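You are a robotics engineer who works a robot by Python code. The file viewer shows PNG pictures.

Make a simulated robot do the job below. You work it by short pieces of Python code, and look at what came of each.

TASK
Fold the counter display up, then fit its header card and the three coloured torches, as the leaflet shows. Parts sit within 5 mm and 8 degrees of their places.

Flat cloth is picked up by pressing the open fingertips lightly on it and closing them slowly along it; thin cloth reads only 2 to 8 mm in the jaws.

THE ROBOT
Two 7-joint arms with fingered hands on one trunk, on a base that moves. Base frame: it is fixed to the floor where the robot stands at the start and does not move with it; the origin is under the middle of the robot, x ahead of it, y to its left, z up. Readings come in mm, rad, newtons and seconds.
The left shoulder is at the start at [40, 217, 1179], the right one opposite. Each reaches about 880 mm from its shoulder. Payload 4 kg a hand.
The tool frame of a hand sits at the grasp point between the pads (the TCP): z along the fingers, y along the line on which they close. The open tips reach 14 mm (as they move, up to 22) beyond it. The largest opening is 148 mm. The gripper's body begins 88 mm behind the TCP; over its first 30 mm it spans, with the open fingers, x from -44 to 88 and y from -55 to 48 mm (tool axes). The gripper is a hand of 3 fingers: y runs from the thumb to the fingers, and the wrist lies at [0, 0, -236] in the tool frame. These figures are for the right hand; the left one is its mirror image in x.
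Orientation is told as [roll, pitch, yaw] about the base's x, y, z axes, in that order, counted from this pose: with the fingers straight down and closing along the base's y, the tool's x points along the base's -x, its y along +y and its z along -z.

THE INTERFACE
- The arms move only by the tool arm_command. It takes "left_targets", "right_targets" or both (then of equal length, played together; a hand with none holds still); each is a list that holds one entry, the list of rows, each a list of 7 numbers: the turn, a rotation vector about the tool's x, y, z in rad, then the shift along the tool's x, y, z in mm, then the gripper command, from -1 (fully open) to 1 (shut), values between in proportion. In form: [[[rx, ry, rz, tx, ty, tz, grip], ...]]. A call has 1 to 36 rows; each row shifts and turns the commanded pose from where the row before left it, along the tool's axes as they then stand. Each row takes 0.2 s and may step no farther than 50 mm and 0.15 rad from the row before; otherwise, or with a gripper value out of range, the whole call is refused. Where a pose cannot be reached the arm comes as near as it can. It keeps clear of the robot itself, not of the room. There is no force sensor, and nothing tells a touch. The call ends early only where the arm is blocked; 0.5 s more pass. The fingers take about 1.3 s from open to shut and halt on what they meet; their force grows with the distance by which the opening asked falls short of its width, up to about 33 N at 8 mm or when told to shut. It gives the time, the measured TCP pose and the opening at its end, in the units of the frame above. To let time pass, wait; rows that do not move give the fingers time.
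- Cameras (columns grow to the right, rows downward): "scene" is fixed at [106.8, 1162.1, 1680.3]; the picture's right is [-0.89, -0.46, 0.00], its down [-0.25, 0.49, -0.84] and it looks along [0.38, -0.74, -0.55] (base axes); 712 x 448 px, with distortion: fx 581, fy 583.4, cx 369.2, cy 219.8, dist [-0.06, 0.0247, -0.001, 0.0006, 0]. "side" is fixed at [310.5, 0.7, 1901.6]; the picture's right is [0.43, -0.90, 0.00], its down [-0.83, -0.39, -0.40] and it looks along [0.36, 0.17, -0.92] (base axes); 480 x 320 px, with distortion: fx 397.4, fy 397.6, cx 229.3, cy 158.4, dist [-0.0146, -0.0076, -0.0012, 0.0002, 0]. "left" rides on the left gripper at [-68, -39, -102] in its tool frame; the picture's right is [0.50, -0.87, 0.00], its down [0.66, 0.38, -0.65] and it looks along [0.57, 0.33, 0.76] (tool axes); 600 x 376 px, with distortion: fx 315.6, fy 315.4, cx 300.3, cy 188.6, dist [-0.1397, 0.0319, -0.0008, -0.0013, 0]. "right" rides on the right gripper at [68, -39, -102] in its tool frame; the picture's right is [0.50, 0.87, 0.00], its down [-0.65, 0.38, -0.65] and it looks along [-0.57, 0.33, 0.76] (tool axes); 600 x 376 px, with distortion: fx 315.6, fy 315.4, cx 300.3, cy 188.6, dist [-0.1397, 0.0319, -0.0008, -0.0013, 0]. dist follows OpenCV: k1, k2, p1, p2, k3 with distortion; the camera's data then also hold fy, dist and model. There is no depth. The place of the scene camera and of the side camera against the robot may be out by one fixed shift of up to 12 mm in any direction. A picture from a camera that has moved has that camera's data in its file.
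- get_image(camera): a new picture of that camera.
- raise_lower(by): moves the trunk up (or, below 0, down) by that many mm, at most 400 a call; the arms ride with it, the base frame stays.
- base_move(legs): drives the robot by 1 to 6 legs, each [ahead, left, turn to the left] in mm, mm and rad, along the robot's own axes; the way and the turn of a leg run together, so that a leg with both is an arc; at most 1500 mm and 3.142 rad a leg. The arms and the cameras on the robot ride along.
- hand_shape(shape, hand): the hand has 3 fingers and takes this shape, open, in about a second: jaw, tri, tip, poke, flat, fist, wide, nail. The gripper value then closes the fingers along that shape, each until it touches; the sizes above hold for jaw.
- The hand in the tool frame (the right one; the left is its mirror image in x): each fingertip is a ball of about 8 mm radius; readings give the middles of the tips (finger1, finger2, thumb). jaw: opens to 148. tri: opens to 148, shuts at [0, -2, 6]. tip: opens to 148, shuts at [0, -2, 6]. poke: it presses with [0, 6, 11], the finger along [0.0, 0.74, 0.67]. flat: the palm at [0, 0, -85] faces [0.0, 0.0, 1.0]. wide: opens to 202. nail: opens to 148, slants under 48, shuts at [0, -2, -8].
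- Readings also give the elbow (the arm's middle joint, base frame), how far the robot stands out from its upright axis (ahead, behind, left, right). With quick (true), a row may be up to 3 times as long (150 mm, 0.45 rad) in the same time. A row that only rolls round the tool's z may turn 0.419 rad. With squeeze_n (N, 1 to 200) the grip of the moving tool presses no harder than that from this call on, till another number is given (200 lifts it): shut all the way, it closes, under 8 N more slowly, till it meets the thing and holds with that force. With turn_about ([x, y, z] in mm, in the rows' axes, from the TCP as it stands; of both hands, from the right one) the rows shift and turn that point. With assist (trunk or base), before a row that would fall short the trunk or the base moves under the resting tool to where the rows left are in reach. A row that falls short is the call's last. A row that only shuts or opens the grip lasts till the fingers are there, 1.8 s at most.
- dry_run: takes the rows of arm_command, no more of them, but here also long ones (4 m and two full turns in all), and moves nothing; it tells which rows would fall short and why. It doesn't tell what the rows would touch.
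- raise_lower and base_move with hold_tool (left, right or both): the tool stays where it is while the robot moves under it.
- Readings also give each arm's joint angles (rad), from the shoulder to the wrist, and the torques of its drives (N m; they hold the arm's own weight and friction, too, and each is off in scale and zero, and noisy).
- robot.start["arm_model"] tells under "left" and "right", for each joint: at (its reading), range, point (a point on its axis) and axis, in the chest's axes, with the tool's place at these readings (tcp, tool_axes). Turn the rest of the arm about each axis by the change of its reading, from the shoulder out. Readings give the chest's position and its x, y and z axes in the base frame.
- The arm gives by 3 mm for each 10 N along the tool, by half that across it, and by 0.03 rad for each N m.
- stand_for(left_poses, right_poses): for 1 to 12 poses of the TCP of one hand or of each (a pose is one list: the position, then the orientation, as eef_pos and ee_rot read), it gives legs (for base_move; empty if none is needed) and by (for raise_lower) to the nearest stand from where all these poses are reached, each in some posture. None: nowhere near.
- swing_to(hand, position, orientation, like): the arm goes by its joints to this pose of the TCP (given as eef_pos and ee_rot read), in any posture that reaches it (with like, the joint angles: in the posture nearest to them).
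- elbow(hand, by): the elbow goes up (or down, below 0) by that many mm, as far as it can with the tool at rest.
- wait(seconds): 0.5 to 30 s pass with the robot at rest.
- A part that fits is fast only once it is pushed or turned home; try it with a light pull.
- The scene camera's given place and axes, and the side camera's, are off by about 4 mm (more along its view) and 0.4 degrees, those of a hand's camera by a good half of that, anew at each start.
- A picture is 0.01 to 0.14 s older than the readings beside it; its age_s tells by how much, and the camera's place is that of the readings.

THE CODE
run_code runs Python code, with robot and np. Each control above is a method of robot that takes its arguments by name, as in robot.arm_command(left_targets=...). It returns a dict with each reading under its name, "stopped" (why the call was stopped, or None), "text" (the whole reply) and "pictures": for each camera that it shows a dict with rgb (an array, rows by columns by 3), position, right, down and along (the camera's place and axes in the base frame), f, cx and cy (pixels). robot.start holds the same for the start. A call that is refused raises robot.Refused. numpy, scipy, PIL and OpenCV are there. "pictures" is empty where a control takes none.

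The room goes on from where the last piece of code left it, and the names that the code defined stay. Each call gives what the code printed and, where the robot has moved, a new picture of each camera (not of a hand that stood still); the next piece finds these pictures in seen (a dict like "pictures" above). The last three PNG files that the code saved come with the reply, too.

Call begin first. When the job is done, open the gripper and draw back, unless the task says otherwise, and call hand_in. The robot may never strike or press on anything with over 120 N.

Request:
begin()

```text
The code runs in /workdir/runs/start0.
time: 0.0
left_eef_pos: [394.9, 222.6, 1149.1]
left_ee_rot: [-0.001, 0.003, 0.001]
left_opening: 147.9
left_shape: jaw
left_fingertips: [[-70.5, 41.3, 5.5], [71.3, 41.1, 6.1], [0.4, -82.0, 5.8]]
left_joint angles: [2.028, 0.824, -1.463, 1.993, -1.943, 2.313, -1.168]
left_joint torques: [13.33, -2.99, 5.63, -2.24, 0.07, -0.04, 0.02]
left_elbow: [277.4, 465.0, 1301.4]
right_eef_pos: [379.5, -54.7, 1122.3]
right_ee_rot: [0.0, 0.002, 0.001]
right_opening: 147.9
right_shape: jaw
right_fingertips: [[71.5, 40.9, 5.9], [-71.0, 40.9, 5.9], [-0.9, -81.9, 5.6]]
right_joint angles: [1.84, 0.375, -1.278, 1.969, -2.018, 2.297, 2.414]
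right_joint torques: [15.98, -0.38, 4.94, -2.36, 0.18, -0.01, 0.05]
right_elbow: [376.8, -322.2, 1281.1]
trunk travel left (down, up): [-350.0, 156.0]
robot x, y, heading: [-1.0, -1.9, 0.002]
stands out: [490.0, 276.0, 532.0, 388.0]
chest position: [4.7, 0.8, 1179.2]
chest axes: [[1.0, 0.0, -0.0043], [0.0, 1.0, -0.0008], [0.0043, 0.0008, 1.0]]
at 0 s; pictures: scene, right, left, side
```

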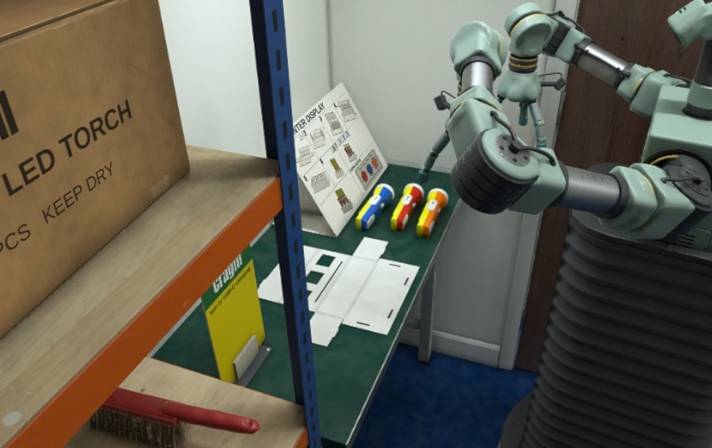

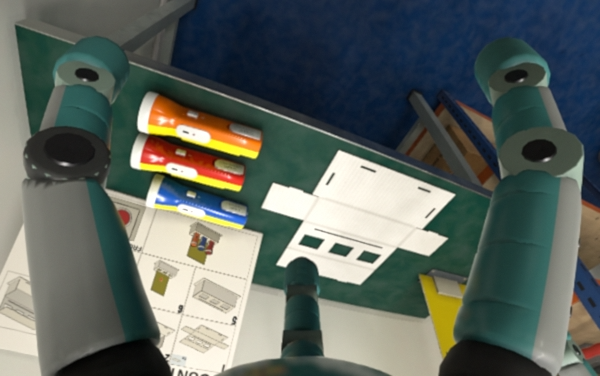

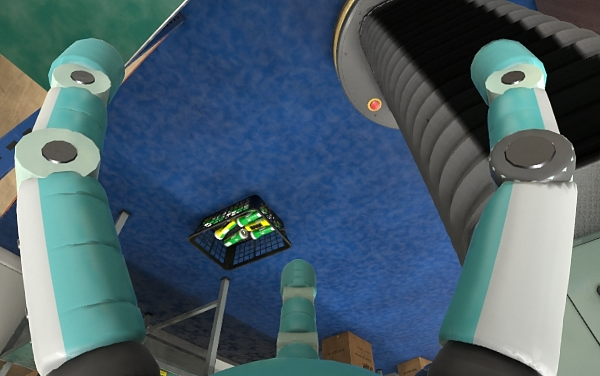

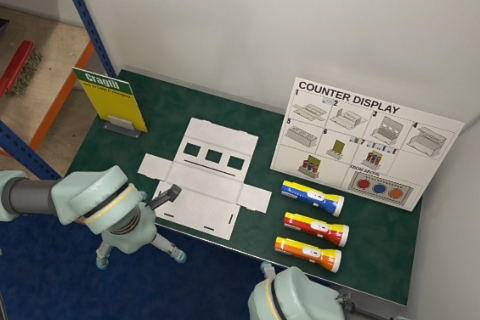

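```python
import cv2, os
from PIL import Image
print(os.getcwd())
print(robot.start.keys())
P=robot.start['pictures']
for k,v in P.items():
    print(k,{a:(b if a!='rgb' else b.shape) for a,b in v.items()})
print(robot.start['arm_model'])
def save(img,name,s=1,box=None):
    if box is not None:
        img=img[box[1]:box[3],box[0]:box[2]]
    im=Image.fromarray(np.ascontiguousarray(img).astype(np.uint8))
    if s!=1: im=im.resize((int(im.width*s),int(im.height*s)),Image.LANCZOS)
    im.save(name)
save(P['side']['rgb'],'a.png',6,(260,65,480,225))
save(P['side']['rgb'],'b.png',5,(60,55,290,255))
save(P['scene']['rgb'],'c.png',4,(190,70,480,400))
```

```text
/workdir/runs/start0
dict_keys(['stopped', 'text', 'time', 'left_eef_pos', 'left_ee_rot', 'left_opening', 'left_shape', 'left_fingertips', 'left_joint angles', 'left_joint torques', 'left_elbow', 'right_eef_pos', 'right_ee_rot', 'right_opening', 'right_shape', 'right_fingertips', 'right_joint angles', 'right_joint torques', 'right_elbow', 'trunk travel left (down, up)', 'robot x, y, heading', 'stands out', 'chest position', 'chest axes', 'pictures', 'arm_model'])
scene {'position': array([ 106.8, 1162.1, 1680.3]), 'right': array([-0.8881, -0.4596,  0.    ]), 'down': array([-0.2513,  0.4857, -0.8372]), 'along': array([ 0.3847, -0.7435, -0.5469]), 'f': 581.0, 'cx': 369.2, 'cy': 219.8, 'fy': 583.4, 'dist': array([-0.06  ,  0.0247, -0.001 ,  0.0006,  0.    ]), 'model': 'radial', 'age_s': 0.041, 'rgb': (448, 712, 3)}
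right {'position': array([ 310.6,  -95.2, 1224.6]), 'right': array([-0.5007,  0.8657,  0.0009]), 'down': array([0.6554, 0.3784, 0.6537]), 'along': array([ 0.5654,  0.3278, -0.7568]), 'f': 315.6, 'cx': 300.3, 'cy': 188.6, 'fy': 315.4, 'dist': array([-0.1397,  0.0319, -0.0008, -0.0013,  0.    ]), 'model': 'radial', 'age_s': 0.041, 'rgb': (376, 600, 3)}
left {'position': array([ 463.5,  183.5, 1249.9]), 'right': array([-0.4979, -0.8673,  0.0043]), 'down': array([-0.6548,  0.3791,  0.6538]), 'along': array([-0.5686,  0.3227, -0.7566]), 'f': 315.6, 'cx': 300.3, 'cy': 188.6, 'fy': 315.4, 'dist': array([-0.1397,  0.0319, -0.0008, -0.0013,  0.    ]), 'model': 'radial', 'age_s': 0.031, 'rgb': (376, 600, 3)}
side {'position': array([3.1050e+02, 7.0000e-01, 1.9016e+03]), 'right': array([ 0.4283, -0.9036,  0.    ]), 'down': array([-0.8272, -0.3921, -0.4024]), 'along': array([ 0.3637,  0.1724, -0.9154]), 'f': 397.4, 'cx': 229.3, 'cy': 158.4, 'fy': 397.6, 'dist': array([-0.0146, -0.0076, -0.0012,  0.0002,  0.    ]), 'model': 'radial', 'age_s': 0.028, 'rgb': (320, 480, 3)}
{'left': {'at': [2.0286, 0.82397, -1.46293, 1.99369, -1.94308, 2.31326, -1.1678], 'range': [[-1.15192, 2.96706], [-0.40143, 2.56563], [-2.56563, 2.56563], [0.03491, 2.51327], [-2.86234, 2.86234], [-2.86234, 2.86234], [-3.00197, 3.00197]], 'point': [[35.0, 145.5, 1.1], [35.0, 215.6, 1.2], [101.6, 296.0, 34.4], [275.2, 463.2, 124.6], [326.2, 393.5, 161.2], [383.3, 220.2, 210.3], [383.7, 220.2, 155.3]], 'axis': [[0.0, -1.0, -0.0008], [-0.4459, -0.0007, 0.8951], [-0.6081, -0.7336, -0.3035], [0.514, -0.0725, -0.8547], [-0.3023, 0.9172, -0.2595], [0.3345, 0.7976, 0.502], [-0.007, 0.0007, 1.0]], 'slides': [False, False, False, False, False, False, False], 'tcp': [385.0, 220.1, -25.4], 'tool_axes': [[-1.0, -0.0021, -0.007],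 [-0.0021, 1.0, -0.0007], [0.007, -0.0007, -1.0]]}, 'right': {'at': [1.83975, 0.37507, -1.27671, 1.96943, -2.01795, 2.29668, 2.41327], 'range': [[-1.15192, 2.96706], [-0.40143, 2.56563], [-2.56563, 2.56563], [0.03491, 2.51327], [-2.86234, 2.86234], [-2.86234, 2.86234], [-3.00197, 3.00197]], 'point': [[35.0, -147.4, 0.9], [35.0, -217.5, 0.8], [133.1, -257.7, 28.3], [370.0, -324.6, 103.7], [388.2, -238.8, 137.0], [367.7, -57.0, 183.8], [368.1, -56.9, 128.8]], 'axis': [[0.0, -1.0, -0.0008], [0.2698, 0.0008, -0.9629], [0.896, -0.3666, 0.2508], [-0.3605, -0.2704, 0.8927], [-0.1086, 0.9627, 0.2477], [-0.6427, 0.5768, -0.5042], [0.0072, 0.001, -1.0]], 'slides': [False, False, False, False, False, False, False], 'tcp': [369.3, -56.7, -51.9], 'tool_axes': [[-1.0, -0.0001, -0.0072], [-0.0001, 1.0, 0.001], [0.0072, 0.001, -1.0]]}}
at 0 s; pictures: a.png, b.png, c.png
```

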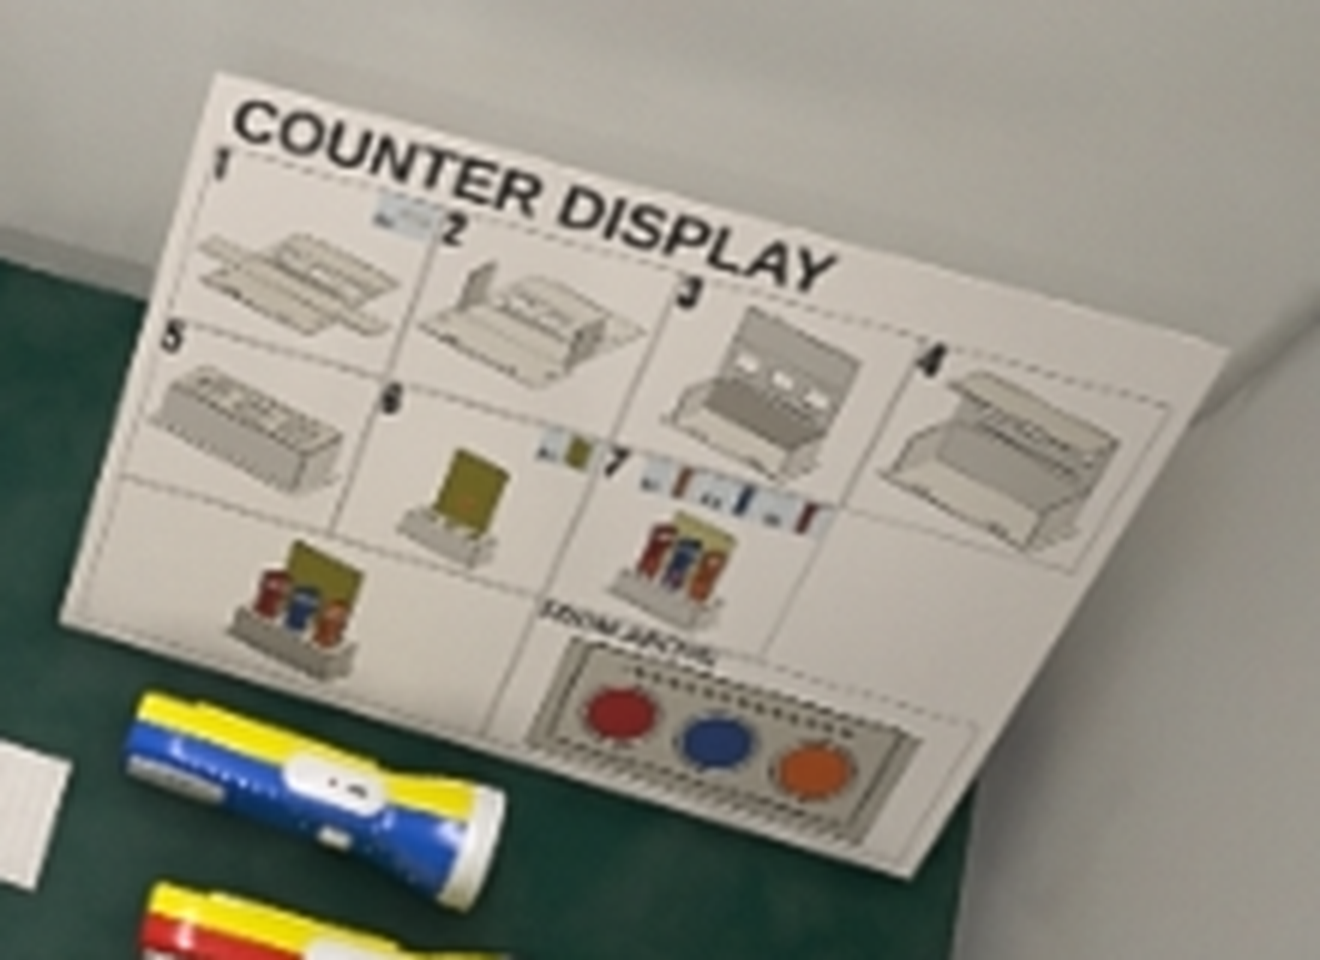

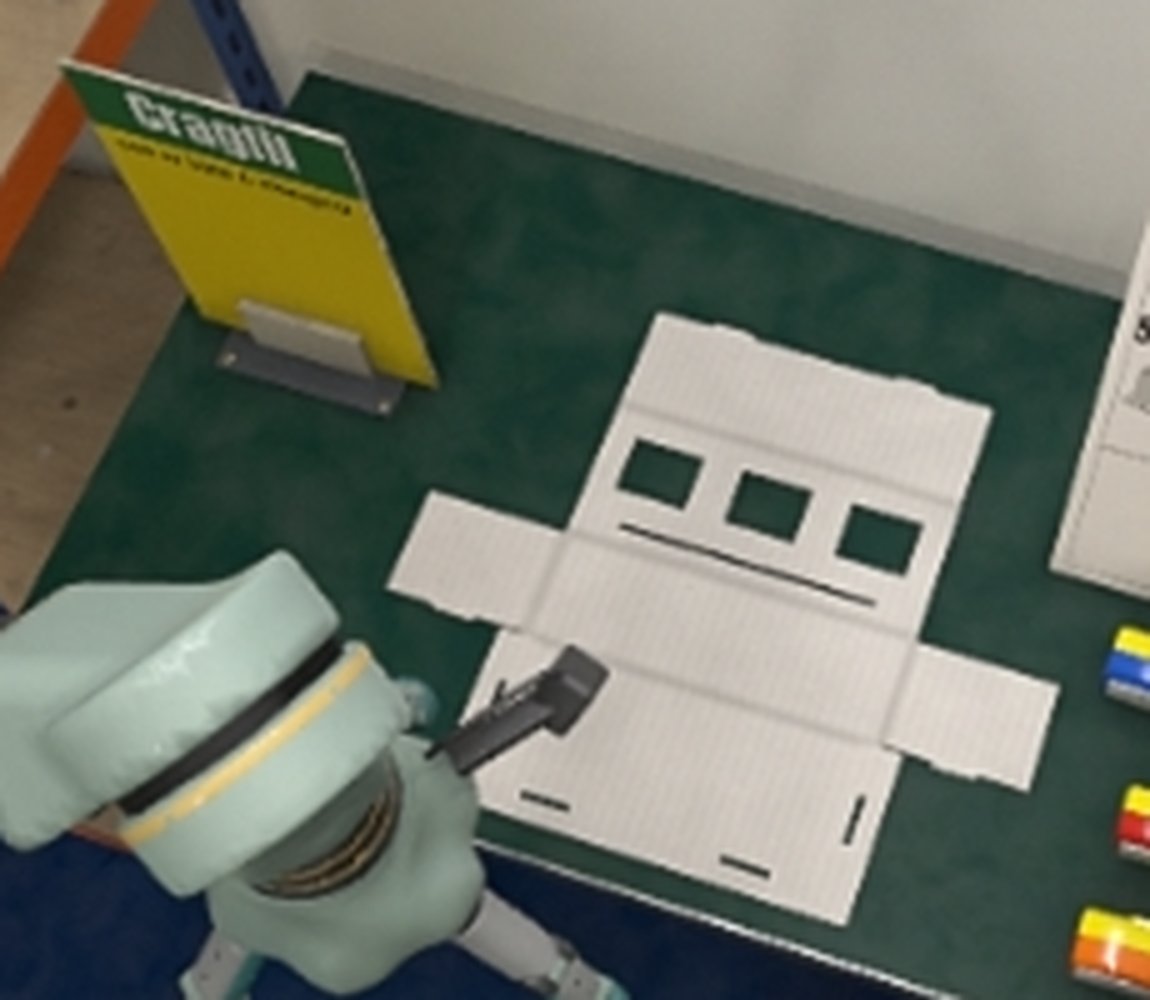

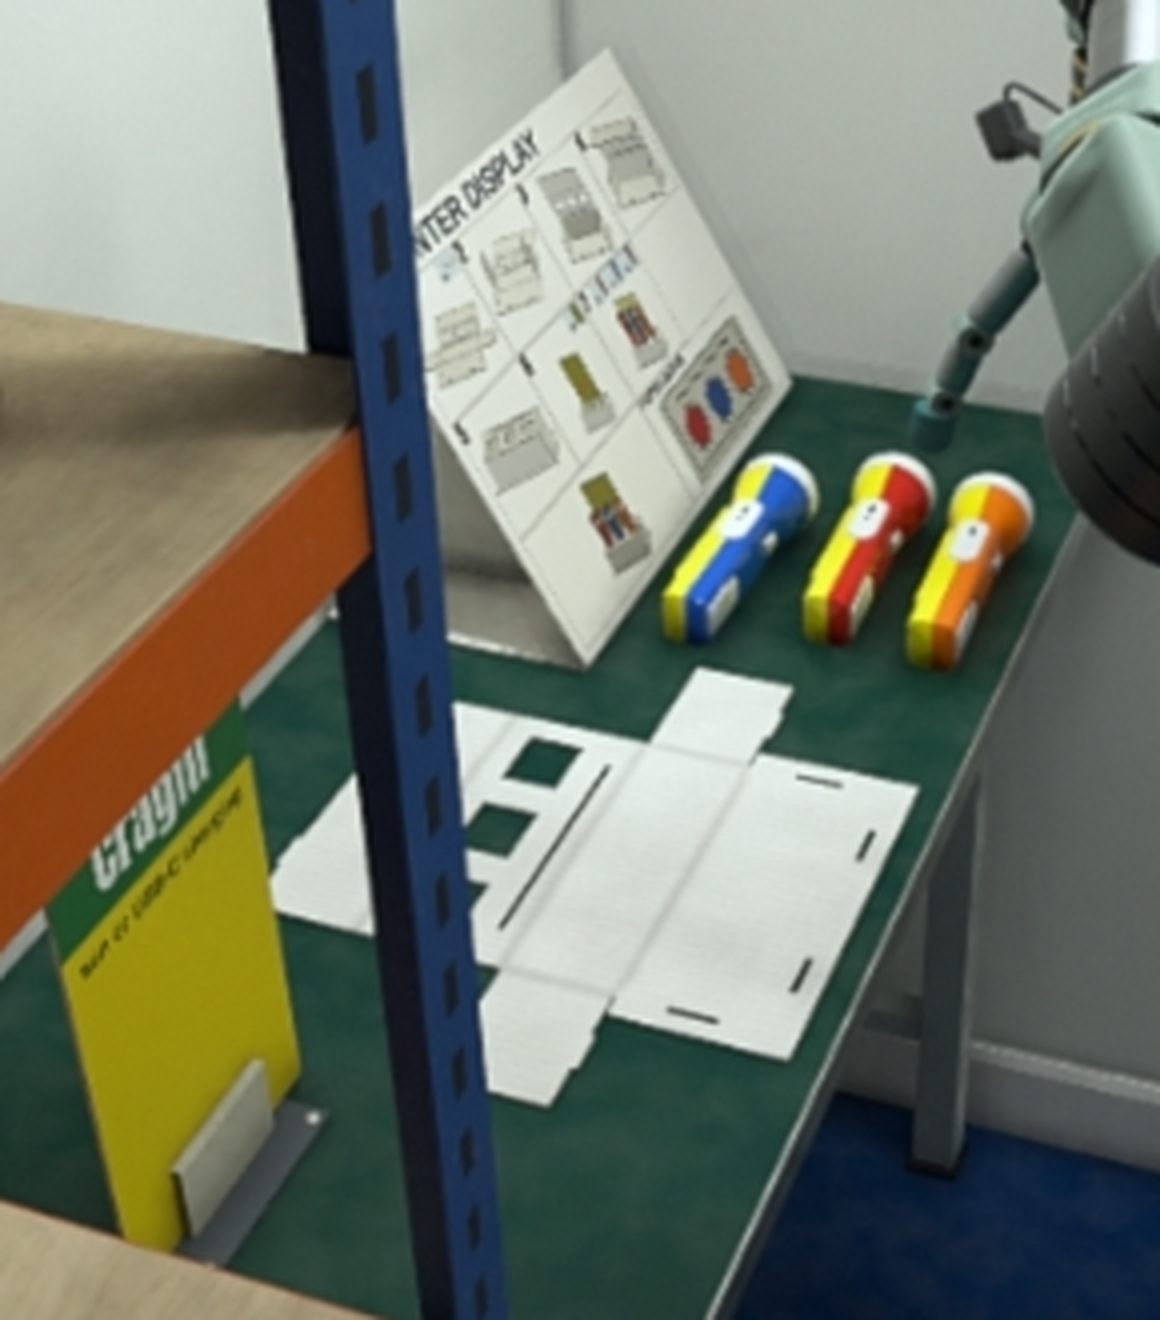

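```python
import time
from scipy.spatial.transform import Rotation as Rot
from scipy.optimize import least_squares
np.set_printoptions(precision=2,suppress=True,linewidth=160)
def Kd(c):
    K=np.array([[c['f'],0,c['cx']],[0,c.get('fy',c['f']),c['cy']],[0,0,1.]])
    return K,np.array(c['dist'],float)
def Rc(c): return np.array([c['right'],c['down'],c['along']],float)
def ray(c,uv):
    K,d=Kd(c)
    n=cv2.undistortPointsIter(np.array([[uv]],float),K,d,None,None,(cv2.TERM_CRITERIA_COUNT|cv2.TERM_CRITERIA_EPS,50,1e-9))[0,0]
    v=Rc(c).T@np.array([n[0],n[1],1.]); return np.array(c['position'],float),v/np.linalg.norm(v)
def proj(c,X):
    X=np.atleast_2d(np.array(X,float)); K,d=Kd(c)
    Y=(X-np.array(c['position']))@Rc(c).T
    return cv2.projectPoints(Y,np.zeros(3),np.zeros(3),K,d)[0][:,0,:]
def onz(c,uv,z):
    o,v=ray(c,uv); return o+v*(z-o[2])/v[2]
def onplane(c,uv,p,n):
    o,v=ray(c,uv); return o+v*np.dot(np.array(p)-o,n)/np.dot(v,n)
def tri(obs):
    A=np.zeros((3,3));b=np.zeros(3);rs=[]
    for c,uv in obs:
        o,v=ray(c,uv);M=np.eye(3)-np.outer(v,v);A+=M;b+=M@o;rs.append((o,M))
    X=np.linalg.solve(A,b)
    return X,[round(float(np.linalg.norm(M@(X-o))),1) for o,M in rs]
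S=lambda x,y:(60+x/5-0.4,55+y/5-0.4)
C=lambda x,y:(190+x/4-0.375,70+y/4-0.375)
pts={'baseFR':(S(846,925),C(919,788)),'rflap_far_out':(S(1060,686),C(698,668)),'rflap_near_out':(S(1030,791),C(795,686)),
'lflap_near_out':(S(387,587),C(549,1107))}
for k,(a,b) in pts.items(): print(k,tri([(P['side'],a),(P['scene'],b)]))
A=lambda x,y:(260+x/6-0.42,65+y/6-0.42)
for k,(a,b) in {'leafTR':(A(1231,349),C(610,48)),'leafBR':(A(912,880),C(794,380)),'leafBL':(A(60,622),C(587,666))}.items(): print(k,tri([(P['side'],a),(P['scene'],b)]))
```

```text
baseFR (array([520.09, 102.47, 805.95]), [3.5, 3.5])
rflap_far_out (array([700.1 ,  49.98, 805.35]), [2.7, 2.7])
rflap_near_out (array([634.  ,  40.74, 806.63]), [3.1, 3.1])
lflap_near_out (array([585.53, 435.6 , 803.5 ]), [3.6, 3.6])
leafTR (array([ 964.87, -312.99, 1068.12]), [2.2, 2.2])
leafBR (array([ 814.31, -332.46,  811.87]), [2.3, 2.3])
leafBL (array([764.82,  84.06, 807.4 ]), [2.7, 2.7])
at 0 s; pictures: none, as the robot has not moved
```

```python
cs=P['side']
L={'baseFR':(846,925),'baseBR':(902,755),'backBR':(884,744),'rflapNO':(1030,791),'rflapFO':(1060,686),'backTR':(917,641),'topFR':(956,503),'frontR':(993,408),'frontL':(658,313),'topFL':(624,405),'backTL':(565,530),'lflapFO':(431,490),'lflapNO':(387,587),'baseBL':(500,628),
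'h1':(660,474),'h2':(768,505),'h3':(879,540),'slotL':(620,525),'slotR':(875,603),'fslot1':(545,801),'fslot2':(745,867),'rslot':(854,819),'cardBR':(438,388),'cardBL':(200,317),'tblBL':(310,70),'tblfront1':(480,845),'tblfront2':(920,998),'back2':(1120,300)}
for k,v in L.items(): print(k,onz(cs,S(*v),805))
for k,v in {'blue tail':(282,188),'blue head':(341,206),'red tail':(284,219),'red head':(347,236),'or tail':(275,244),'or head':(338,261)}.items(): print(k,onz(cs,v,825))
for k,v in {'tblFR':(406,305),'tblBR':(422,200)}.items(): print(k,onz(cs,v,805))
print(tri([(cs,S(345,138)),(P['scene'],C(240,690))]))
print(robot.start['text'])
```

```text
baseFR [523.72 103.32 805.  ]
baseBR [625.83 116.24 805.  ]
backBR [627.37 128.33 805.  ]
rflapNO [637.68  41.5  805.  ]
rflapFO [703.02  50.63 805.  ]
backTR [692.74 137.38 805.  ]
topFR [783.6  152.98 805.  ]
frontR [852.11 158.61 805.  ]
frontL [823.01 376.81 805.  ]
topFL [756.26 365.68 805.  ]
backTL [666.58 358.25 805.  ]
lflapFO [654.92 444.51 805.  ]
lflapNO [588.71 436.22 805.  ]
baseBL [594.86 362.69 805.  ]
h1 [724.05 323.77 805.  ]
h2 [733.69 255.18 805.  ]
h3 [741.6  184.79 805.  ]
slotL [683.67 329.88 805.  ]
slotR [703.85 169.8  805.  ]
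fslot1 [514.25 288.08 805.  ]
fslot2 [528.94 168.43 805.  ]
rslot [580.05 125.03 805.  ]
cardBR [717.18 475.71 805.  ]
cardBL [696.4  637.33 805.  ]
tblBL [888.34 674.15 805.  ]
tblfront1 [476.14 308.85 805.  ]
tblfront2 [504.87  49.66 805.  ]
back2 [956.74 116.65 805.  ]
blue tail [719.2   27.24 825.  ]
blue head [ 740.59 -143.45  825.  ]
red tail [637.25 -12.44 825.  ]
red head [ 666.65 -186.19  825.  ]
or tail [562.54 -16.71 825.  ]
or head [ 592.4  -186.13  825.  ]
tblFR [ 565.9  -388.17  805.  ]
tblBR [ 865.87 -352.91  805.  ]
(array([ 720.39,  478.58, 1054.43]), [7.6, 7.6])
time: 0.0
left_eef_pos: [394.9, 222.6, 1149.1]
left_ee_rot: [-0.001, 0.003, 0.001]
left_opening: 147.9
left_shape: jaw
left_fingertips: [[-70.5, 41.3, 5.5], [71.3, 41.1, 6.1], [0.4, -82.0, 5.8]]
left_joint angles: [2.028, 0.824, -1.463, 1.993, -1.943, 2.313, -1.168]
left_joint torques: [13.33, -2.99, 5.63, -2.24, 0.07, -0.04, 0.02]
left_elbow: [277.4, 465.0, 1301.4]
right_eef_pos: [379.5, -54.7, 1122.3]
right_ee_rot: [0.0, 0.002, 0.001]
right_opening: 147.9
right_shape: jaw
right_fingertips: [[71.5, 40.9, 5.9], [-71.0, 40.9, 5.9], [-0.9, -81.9, 5.6]]
right_joint angles: [1.84, 0.375, -1.278, 1.969, -2.018, 2.297, 2.414]
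right_joint torques: [15.98, -0.38, 4.94, -2.36, 0.18, -0.01, 0.05]
right_elbow: [376.8, -322.2, 1281.1]
trunk travel left (down, up): [-350.0, 156.0]
robot x, y, heading: [-1.0, -1.9, 0.002]
stands out: [490.0, 276.0, 532.0, 388.0]
chest position: [4.7, 0.8, 1179.2]
chest axes: [[1.0, 0.0, -0.0043], [0.0, 1.0, -0.0008], [0.0043, 0.0008, 1.0]]
at 0 s; pictures: none, as the robot has not moved
```

```python
def vert(obs):
    A=[];b=[]
    for c,uv in obs:
        o,v=ray(c,uv);n=np.array([-v[1],v[0]]);n/=np.linalg.norm(n);A.append(n);b.append(n@o[:2])
    return np.linalg.lstsq(np.array(A),np.array(b),rcond=None)[0]
print('near post',vert([(cs,(25,150)),(P['scene'],(287,200))]))
save(P['side']['rgb'],'a.png',3)
save(P['scene']['rgb'],'b.png',2)
R0=np.diag([-1.,1,-1])
def rpy2R(r): return Rot.from_euler('xyz',r).as_matrix()@R0
def R2rpy(R): return Rot.from_matrix(R@R0.T).as_euler('xyz')
last=dict(robot.start)
def upd(r):
    global last
    last.update({k:v for k,v in r.items() if k!='pictures'})
    if r.get('stopped'): print('STOPPED:',r['stopped'])
    return r
def pose(h): return np.array(last[h+'_eef_pos'],float),rpy2R(last[h+'_ee_rot'])
import inspect
print([m for m in dir(robot) if not m.startswith('_')])
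for m in ['arm_command','dry_run','get_image','stand_for']:
    try: print(m,inspect.signature(getattr(robot,m)),getattr(robot,m).__doc__)
    except Exception as e: print(e)
```

```text
near post [475.37 668.7 ]
['Refused', 'start']
arm_command (**given) None
dry_run (**given) None
get_image (**given) None
stand_for (**given) None
at 0 s; pictures: a.png, b.png
```

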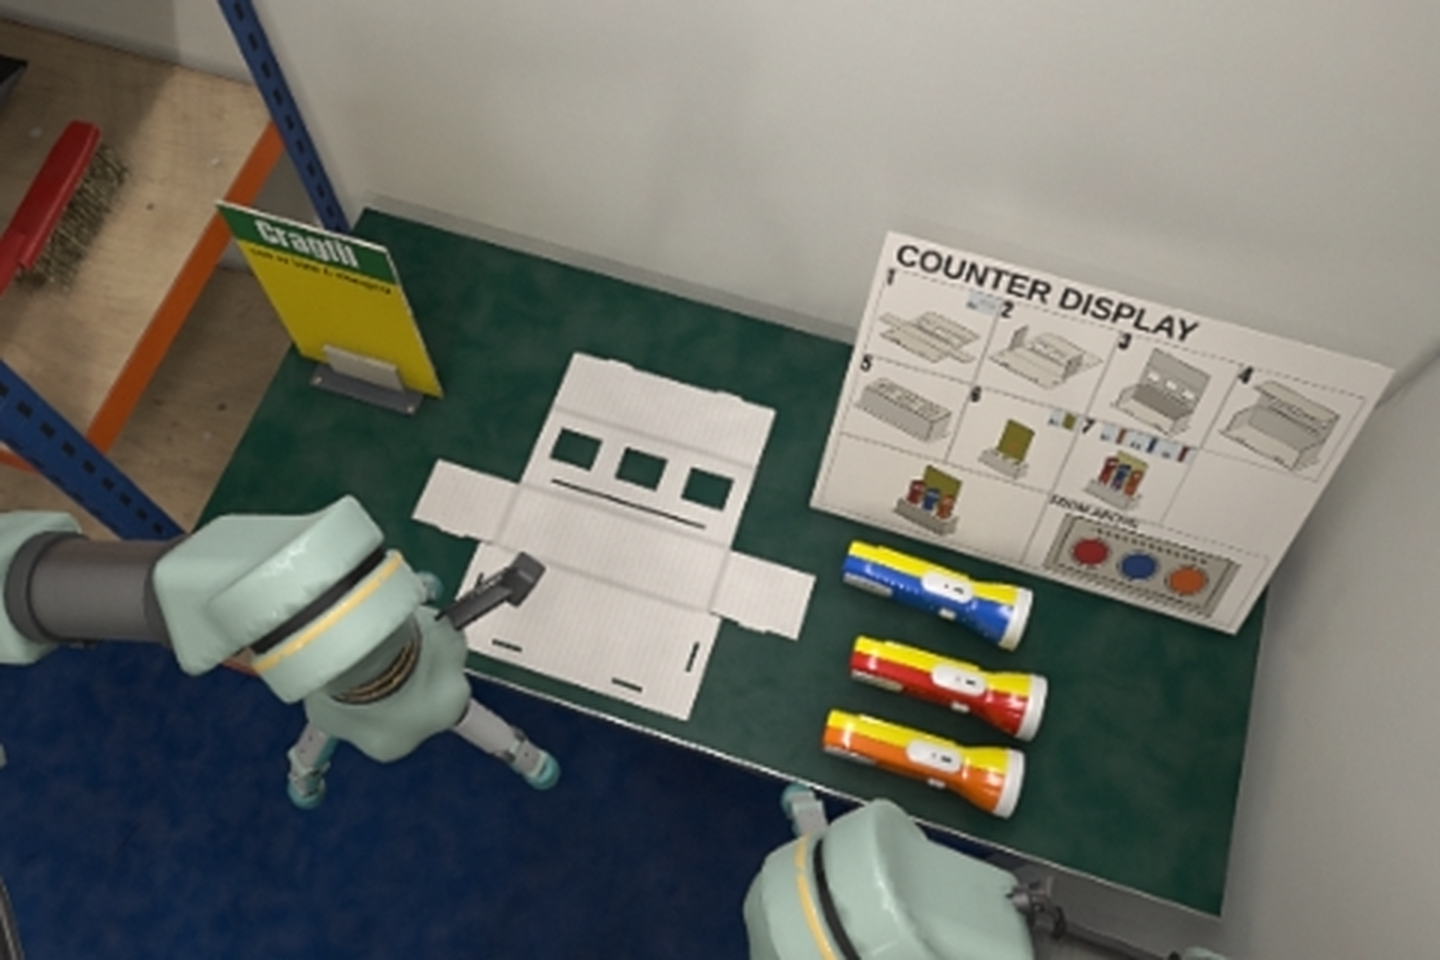

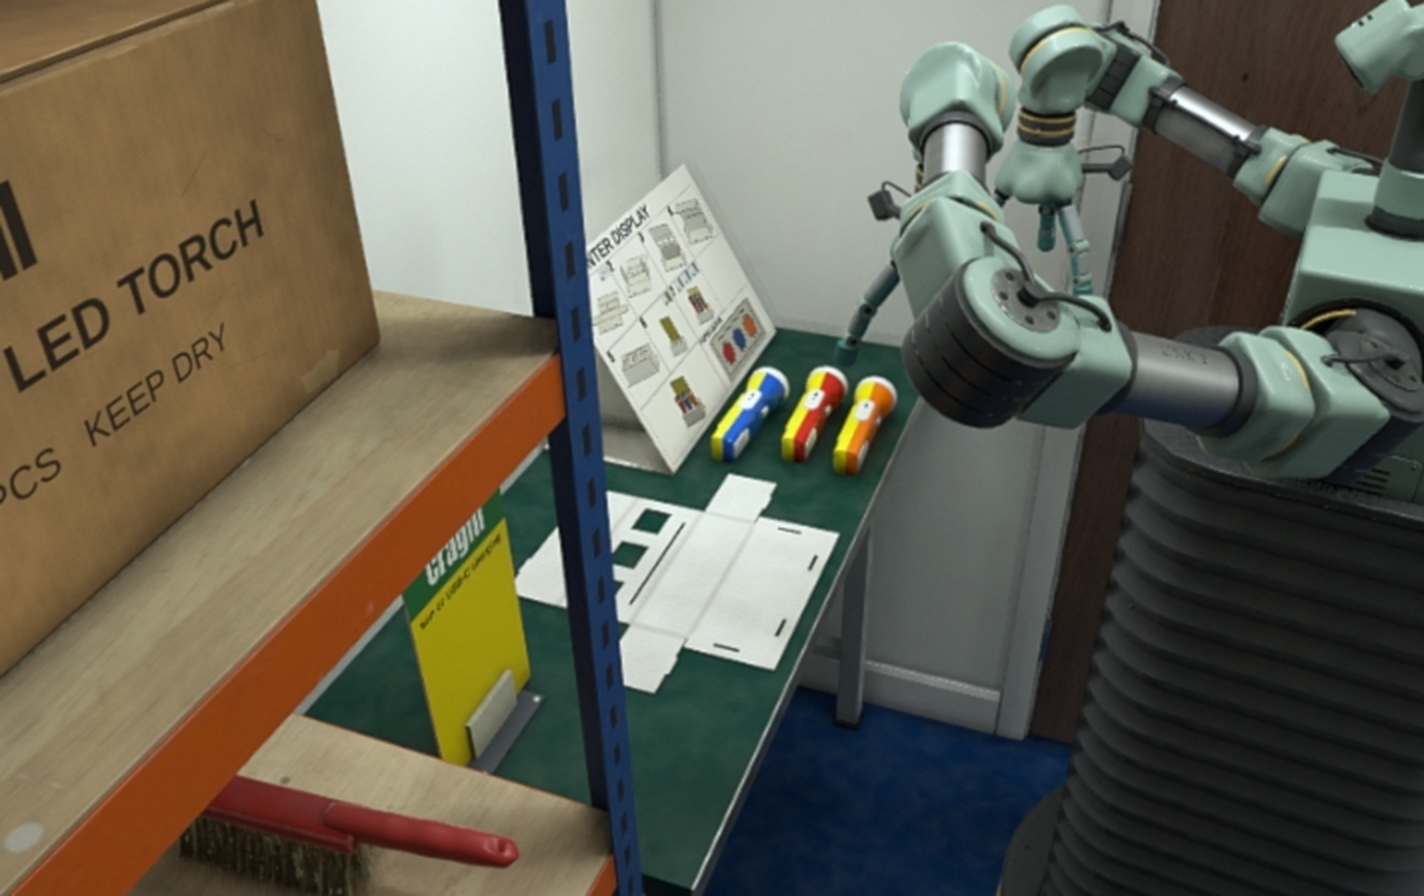

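```python
grip={'left':-1.0,'right':-1.0}
def rows_between(p0,R0_,p1,R1,g0,g1,step=30,astep=0.12,n=None):
    rv=Rot.from_matrix(R0_.T@R1).as_rotvec()
    if n is None: n=max(1,int(np.ceil(max(np.linalg.norm(p1-p0)/step,np.linalg.norm(rv)/astep))))
    rows=[];R=R0_.copy();dR=Rot.from_rotvec(rv/n).as_matrix()
    for i in range(n):
        t=R.T@((p1-p0)/n)
        rows.append([*(rv/n),*t,g0+(g1-g0)*(i+1)/n]);R=R@dR
    return [[float(x) for x in r] for r in rows]
CAM={}
for h in ['left','right']:
    p,R=pose(h);c=P[h]
    CAM[h]=(R.T@(c['position']-p),R.T@Rc(c).T)
    print(h,CAM[h])
def cam2tool(h,pos,along,down):
    a=np.array(along,float);a/=np.linalg.norm(a);d=np.array(down,float);d=d-a*(a@d);d/=np.linalg.norm(d);r=np.cross(d,a)
    Rw=np.array([r,d,a]).T; R=Rw@CAM[h][1].T
    R=Rot.from_matrix(R).as_matrix()
    return np.array(pos,float)-R@CAM[h][0],R
lBL=np.array([765,84,807.]);lBR=np.array([814,-332,809.]);lTR=np.array([965,-313,1066.])
lx=(lBR-lBL)/np.linalg.norm(lBR-lBL);lu=(lTR-lBR);lu-=lx*(lx@lu);lu/=np.linalg.norm(lu);ln=np.cross(lx,lu)
print(lx,lu,ln)
p1,R1=cam2tool('right',lBL+lx*150+lu*170+ln*280,-ln,lu)
print(p1,R2rpy(R1))
p,R=pose('right')
r=robot.dry_run(right_targets=[rows_between(p,R,p1,R1,-1,-1)])
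print(r)
```

```text
left (array([ -68.26,  -39.27, -100.97]), array([[ 0.5 ,  0.66,  0.57],
       [-0.87,  0.38,  0.32],
       [-0.  , -0.65,  0.76]]))
right (array([  69.14,  -40.43, -102.16]), array([[ 0.5 , -0.65, -0.57],
       [ 0.87,  0.38,  0.33],
       [ 0.  , -0.66,  0.76]]))
[ 0.12 -0.99  0.  ] [0.51 0.06 0.86] [-0.85 -0.1   0.51]
[ 736.69  -68.85 1025.1 ] [ 0.16 -0.28 -0.43]
{'stopped': None, 'text': 'every row is in reach\nright fingertips at the last pose, as now bent (base frame): [[690.0, -4.0, 1008.0], [814.0, -61.0, 1048.0], [707.0, -145.0, 1009.0]]', 'every row is in reach': '', 'right fingertips at the last pose, as now bent (base frame)': [[690.0, -4.0, 1008.0], [814.0, -61.0, 1048.0], [707.0, -145.0, 1009.0]], 'pictures': {}}
at 0 s; pictures: scene, side
```

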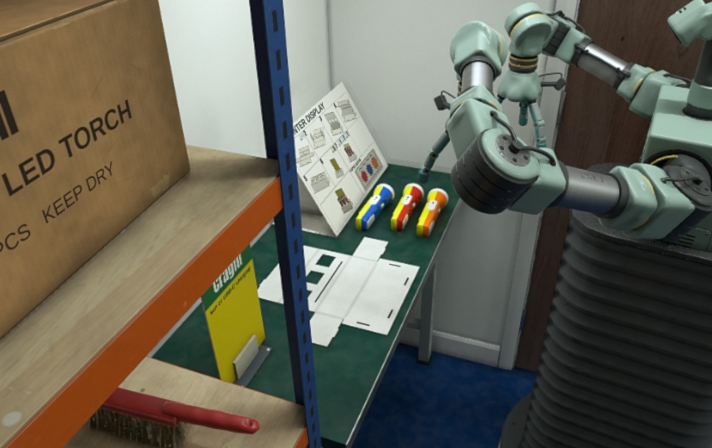

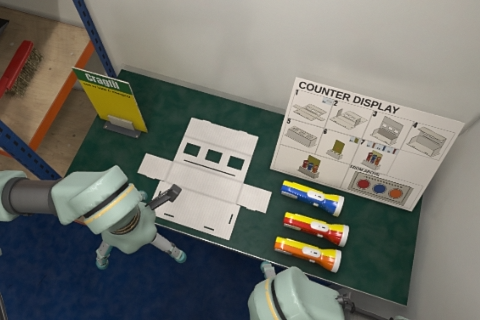

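```python
def show(h=None):
    for k in ([h] if h else ['left','right']):
        print(k,'p',np.array(last[k+'_eef_pos']),'rpy',np.round(last[k+'_ee_rot'],3).tolist(),'open',last[k+'_opening'],'elbow',last[k+'_elbow'],'q',last[k+'_joint angles'])
    print('base',last['robot x, y, heading'],'chest',last['chest position'],'t',last['time'])
def send(h,rows,**kw):
    r=None
    for i in range(0,len(rows),36):
        r=upd(robot.arm_command(**{h+'_targets':[rows[i:i+36]]},**kw))
        grip[h]=rows[i:i+36][-1][6]
        if r.get('stopped'): break
    return r
def move(h,p1,R1=None,g=None,step=30,astep=0.12,check=True,**kw):
    p,R=pose(h)
    if R1 is None: R1=R
    if g is None: g=grip[h]
    rows=rows_between(p,R,np.array(p1,float),R1,grip[h],g,step,astep)
    if check:
        d=robot.dry_run(**{h+'_targets':[rows_between(p,R,np.array(p1,float),R1,grip[h],g,n=min(len(rows),36))]})
        if 'every row is in reach' not in d['text']:
            print('NOT MOVED',d['text']); return None
    r=send(h,rows,**kw)
    p,R=pose(h)
    print(h,'err',p-p1,'ang',round(float(np.linalg.norm(Rot.from_matrix(R.T@R1).as_rotvec())),3))
    return r
r=upd(robot.base_move(legs=[[90,50,0.06]]))
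print(r['text'])
r=move('right',p1,R1)
print(r['text'])
def pic(cam):
    return robot.get_image(camera=cam)['pictures'][cam]
c=pic('right');leaf1=c
save(c['rgb'][::-1,::-1],'a.png',2.5)
```

```text
time: 2.1
left_eef_pos: [469.3, 299.4, 1149.0]
left_ee_rot: [-0.001, 0.002, 0.065]
left_opening: 147.9
left_shape: jaw
left_fingertips: [[-70.5, 41.3, 5.5], [71.3, 41.1, 6.1], [0.4, -82.0, 5.8]]
left_joint angles: [2.028, 0.826, -1.463, 1.995, -1.943, 2.313, -1.168]
left_joint torques: [12.72, -3.14, 4.77, -2.15, -0.12, -0.21, 0.04]
left_elbow: [341.4, 533.8, 1299.9]
right_eef_pos: [469.7, 23.1, 1122.6]
right_ee_rot: [-0.001, 0.003, 0.065]
right_opening: 147.9
right_shape: jaw
right_fingertips: [[71.5, 40.9, 5.9], [-71.0, 40.9, 5.9], [-0.9, -81.9, 5.6]]
right_joint angles: [1.84, 0.375, -1.278, 1.97, -2.018, 2.297, 2.414]
right_joint torques: [15.81, -0.16, 4.74, -2.63, 0.09, -0.13, 0.01]
right_elbow: [483.5, -245.4, 1279.9]
trunk travel left (down, up): [-350.0, 156.0]
robot x, y, heading: [91.6, 52.9, 0.063]
stands out: [488.0, 276.0, 532.0, 389.0]
chest position: [93.8, 53.2, 1179.2]
chest axes: [[0.998, 0.0629, -0.0033], [-0.0629, 0.998, -0.0003], [0.0033, 0.0005, 1.0]]
right err [-0.59 -1.35  2.  ] ang 0.001
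time: 5.3
left_eef_pos: [468.2, 299.2, 1148.1]
left_ee_rot: [-0.003, 0.002, 0.065]
left_opening: 147.9
left_shape: jaw
left_fingertips: [[-70.5, 41.3, 5.5], [71.3, 41.1, 6.1], [0.4, -82.0, 5.8]]
left_joint angles: [2.028, 0.826, -1.461, 1.995, -1.941, 2.313, -1.166]
left_joint torques: [12.36, -3.42, 5.57, -1.98, 0.02, -0.1, 0.0]
left_elbow: [341.4, 533.8, 1299.9]
right_eef_pos: [736.1, -70.2, 1027.1]
right_ee_rot: [0.162, -0.281, -0.428]
right_opening: 147.9
right_shape: jaw
right_fingertips: [[71.5, 40.9, 5.9], [-71.0, 40.9, 5.9], [-0.9, -81.9, 5.6]]
right_joint angles: [1.627, 0.513, -1.417, 1.447, -2.398, 1.88, 2.356]
right_joint torques: [19.98, 0.28, 6.04, -0.33, 0.01, -0.2, 0.02]
right_elbow: [483.7, -289.1, 1203.0]
right joints allow a turn about the tool's z of: [0.873, -5.585]
trunk travel left (down, up): [-350.0, 156.0]
robot x, y, heading: [91.6, 52.9, 0.063]
stands out: [728.0, 276.0, 532.0, 443.0]
chest position: [94.5, 54.1, 1178.0]
chest axes: [[0.998, 0.063, -0.0046], [-0.063, 0.998, -0.0004], [0.0046, 0.0007, 1.0]]
at 5 s; pictures: scene, right, left, side, a.png
```

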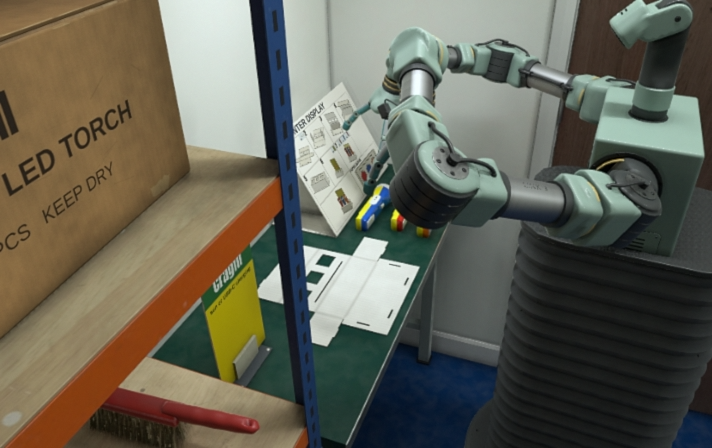

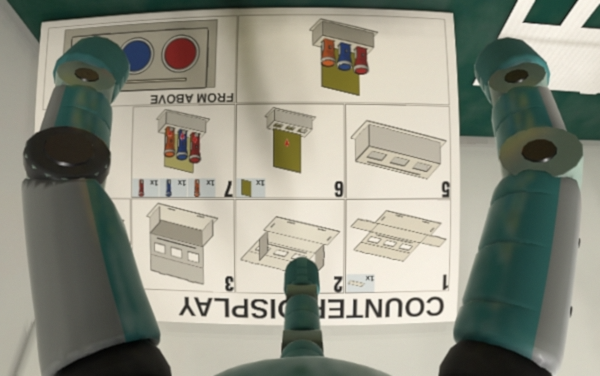

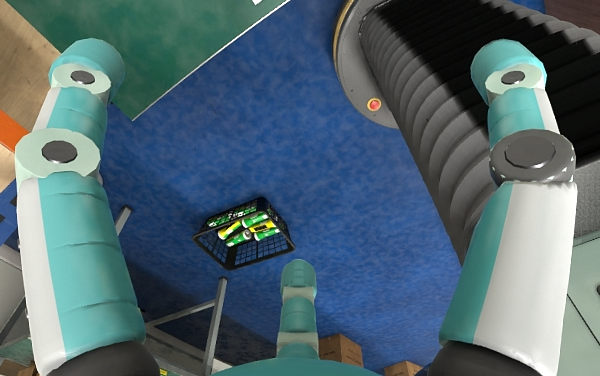

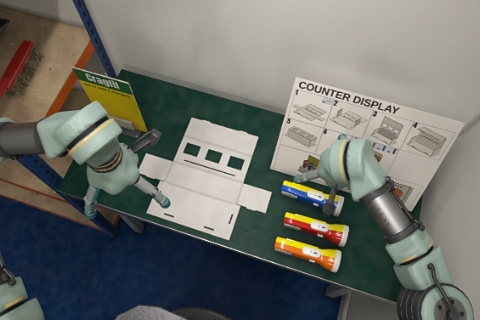

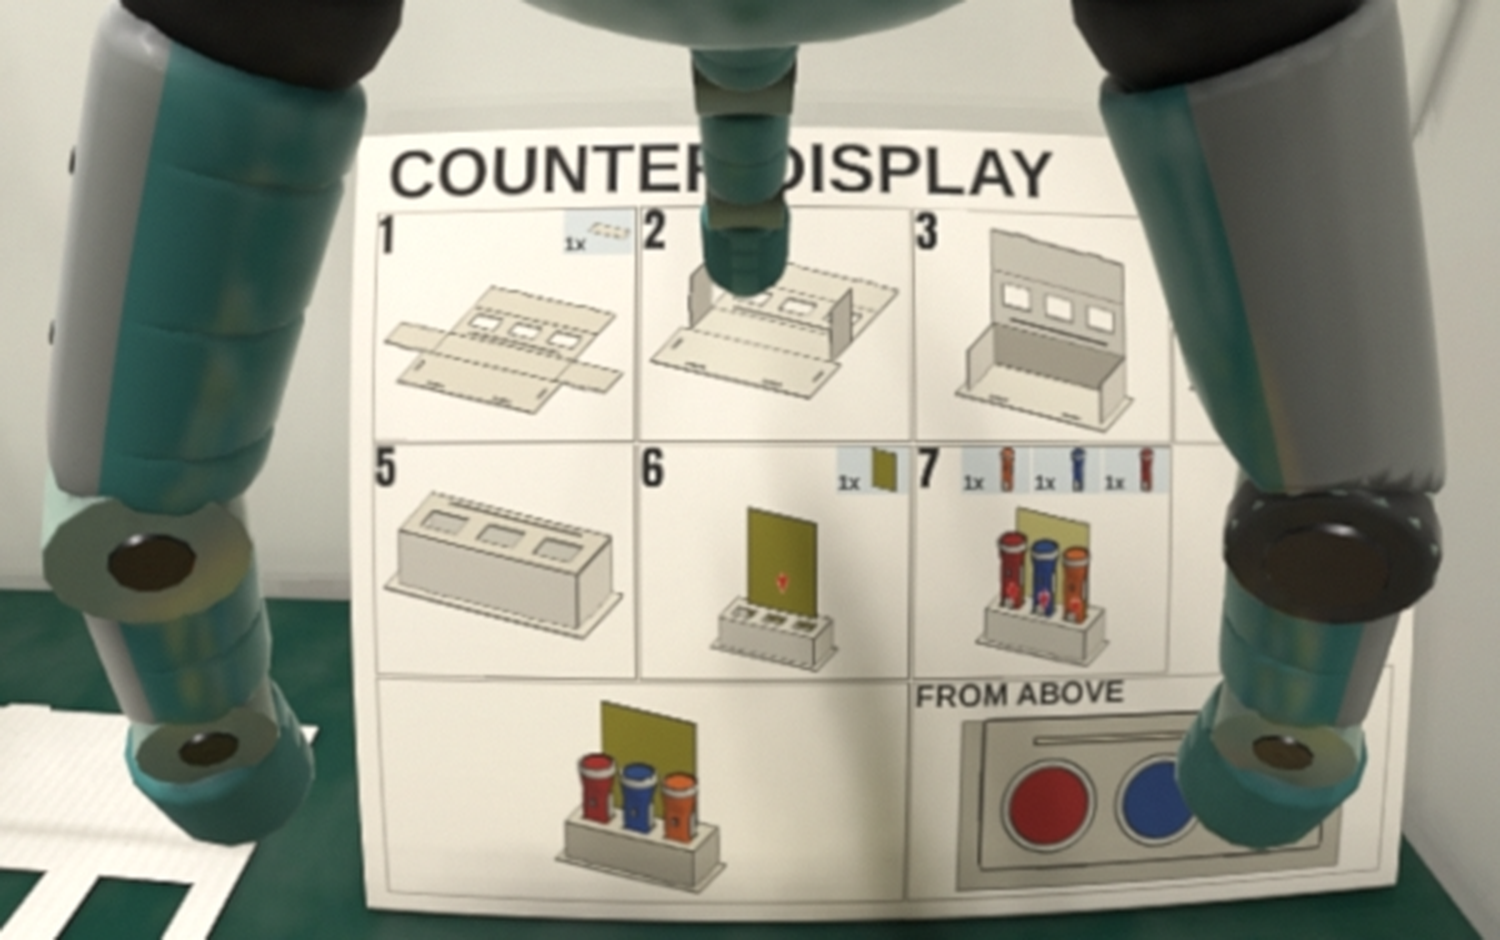

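```python
sc=P['scene']
print(onz(sc,(400,343),0),onz(sc,(497,368),0))
def rect(c,O,ex,ey,w,h,s):
    # image of plane: O top-left, ex to right, ey downward
    X,Y=np.meshgrid(np.arange(int(w*s))/s,np.arange(int(h*s))/s)
    W=O+X[...,None]*ex+Y[...,None]*ey
    Yc=(W.reshape(-1,3)-c['position'])@Rc(c).T
    K,d=Kd(c)
    x=Yc[:,0]/Yc[:,2];y=Yc[:,1]/Yc[:,2];r2=x*x+y*y
    k=1+d[0]*r2+d[1]*r2*r2
    xd=x*k+2*d[2]*x*y+d[3]*(r2+2*x*x);yd=y*k+d[2]*(r2+2*y*y)+2*d[3]*x*y
    u=(K[0,0]*xd+K[0,2]);v=(K[1,1]*yd+K[1,2])
    bad=(Yc[:,2]<=1)|(r2>3);u[bad]=-10;v[bad]=-10
    return cv2.remap(c['rgb'],u.reshape(X.shape).astype(np.float32),v.reshape(X.shape).astype(np.float32),cv2.INTER_CUBIC)
p1,R1=cam2tool('right',lBL+lx*110+lu*235+ln*225,-ln,lu)
move('right',p1,R1);show('right')
c=pic('right');leaf2=c
save(c['rgb'][::-1,::-1],'a.png',4,(130,90,470,376))
p1,R1=cam2tool('right',lBL+lx*170+lu*140+ln*225,-ln,lu)
move('right',p1,R1);show('right')
c=pic('right');leaf3=c
save(c['rgb'][::-1,::-1],'b.png',4,(130,90,470,376))
```

```text
[ 766.22 -380.66    0.  ] [ 380.04 -429.57    0.  ]
right err [-0.79 -1.02  3.19] ang 0.001
right p [ 811.1  -20.6 1056. ] rpy [0.162, -0.281, -0.428] open 147.9 elbow [507.0, -184.6, 1228.2] q [1.689, 0.211, -1.429, 0.857, -2.346, 1.815, 2.11]
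base [91.6, 52.9, 0.063] chest [95.4, 55.0, 1177.9] t 7.4
right err [ 1.22 -0.28 -0.46] ang 0.001
right p [772.1 -85.5 970.9] rpy [0.162, -0.279, -0.428] open 147.9 elbow [489.9, -282.8, 1170.4] q [1.525, 0.485, -1.417, 1.286, -2.405, 1.74, 2.3]
base [91.6, 52.9, 0.063] chest [95.2, 54.7, 1178.7] t 9.4
at 9 s; pictures: scene, right, side, a.png, b.png
```

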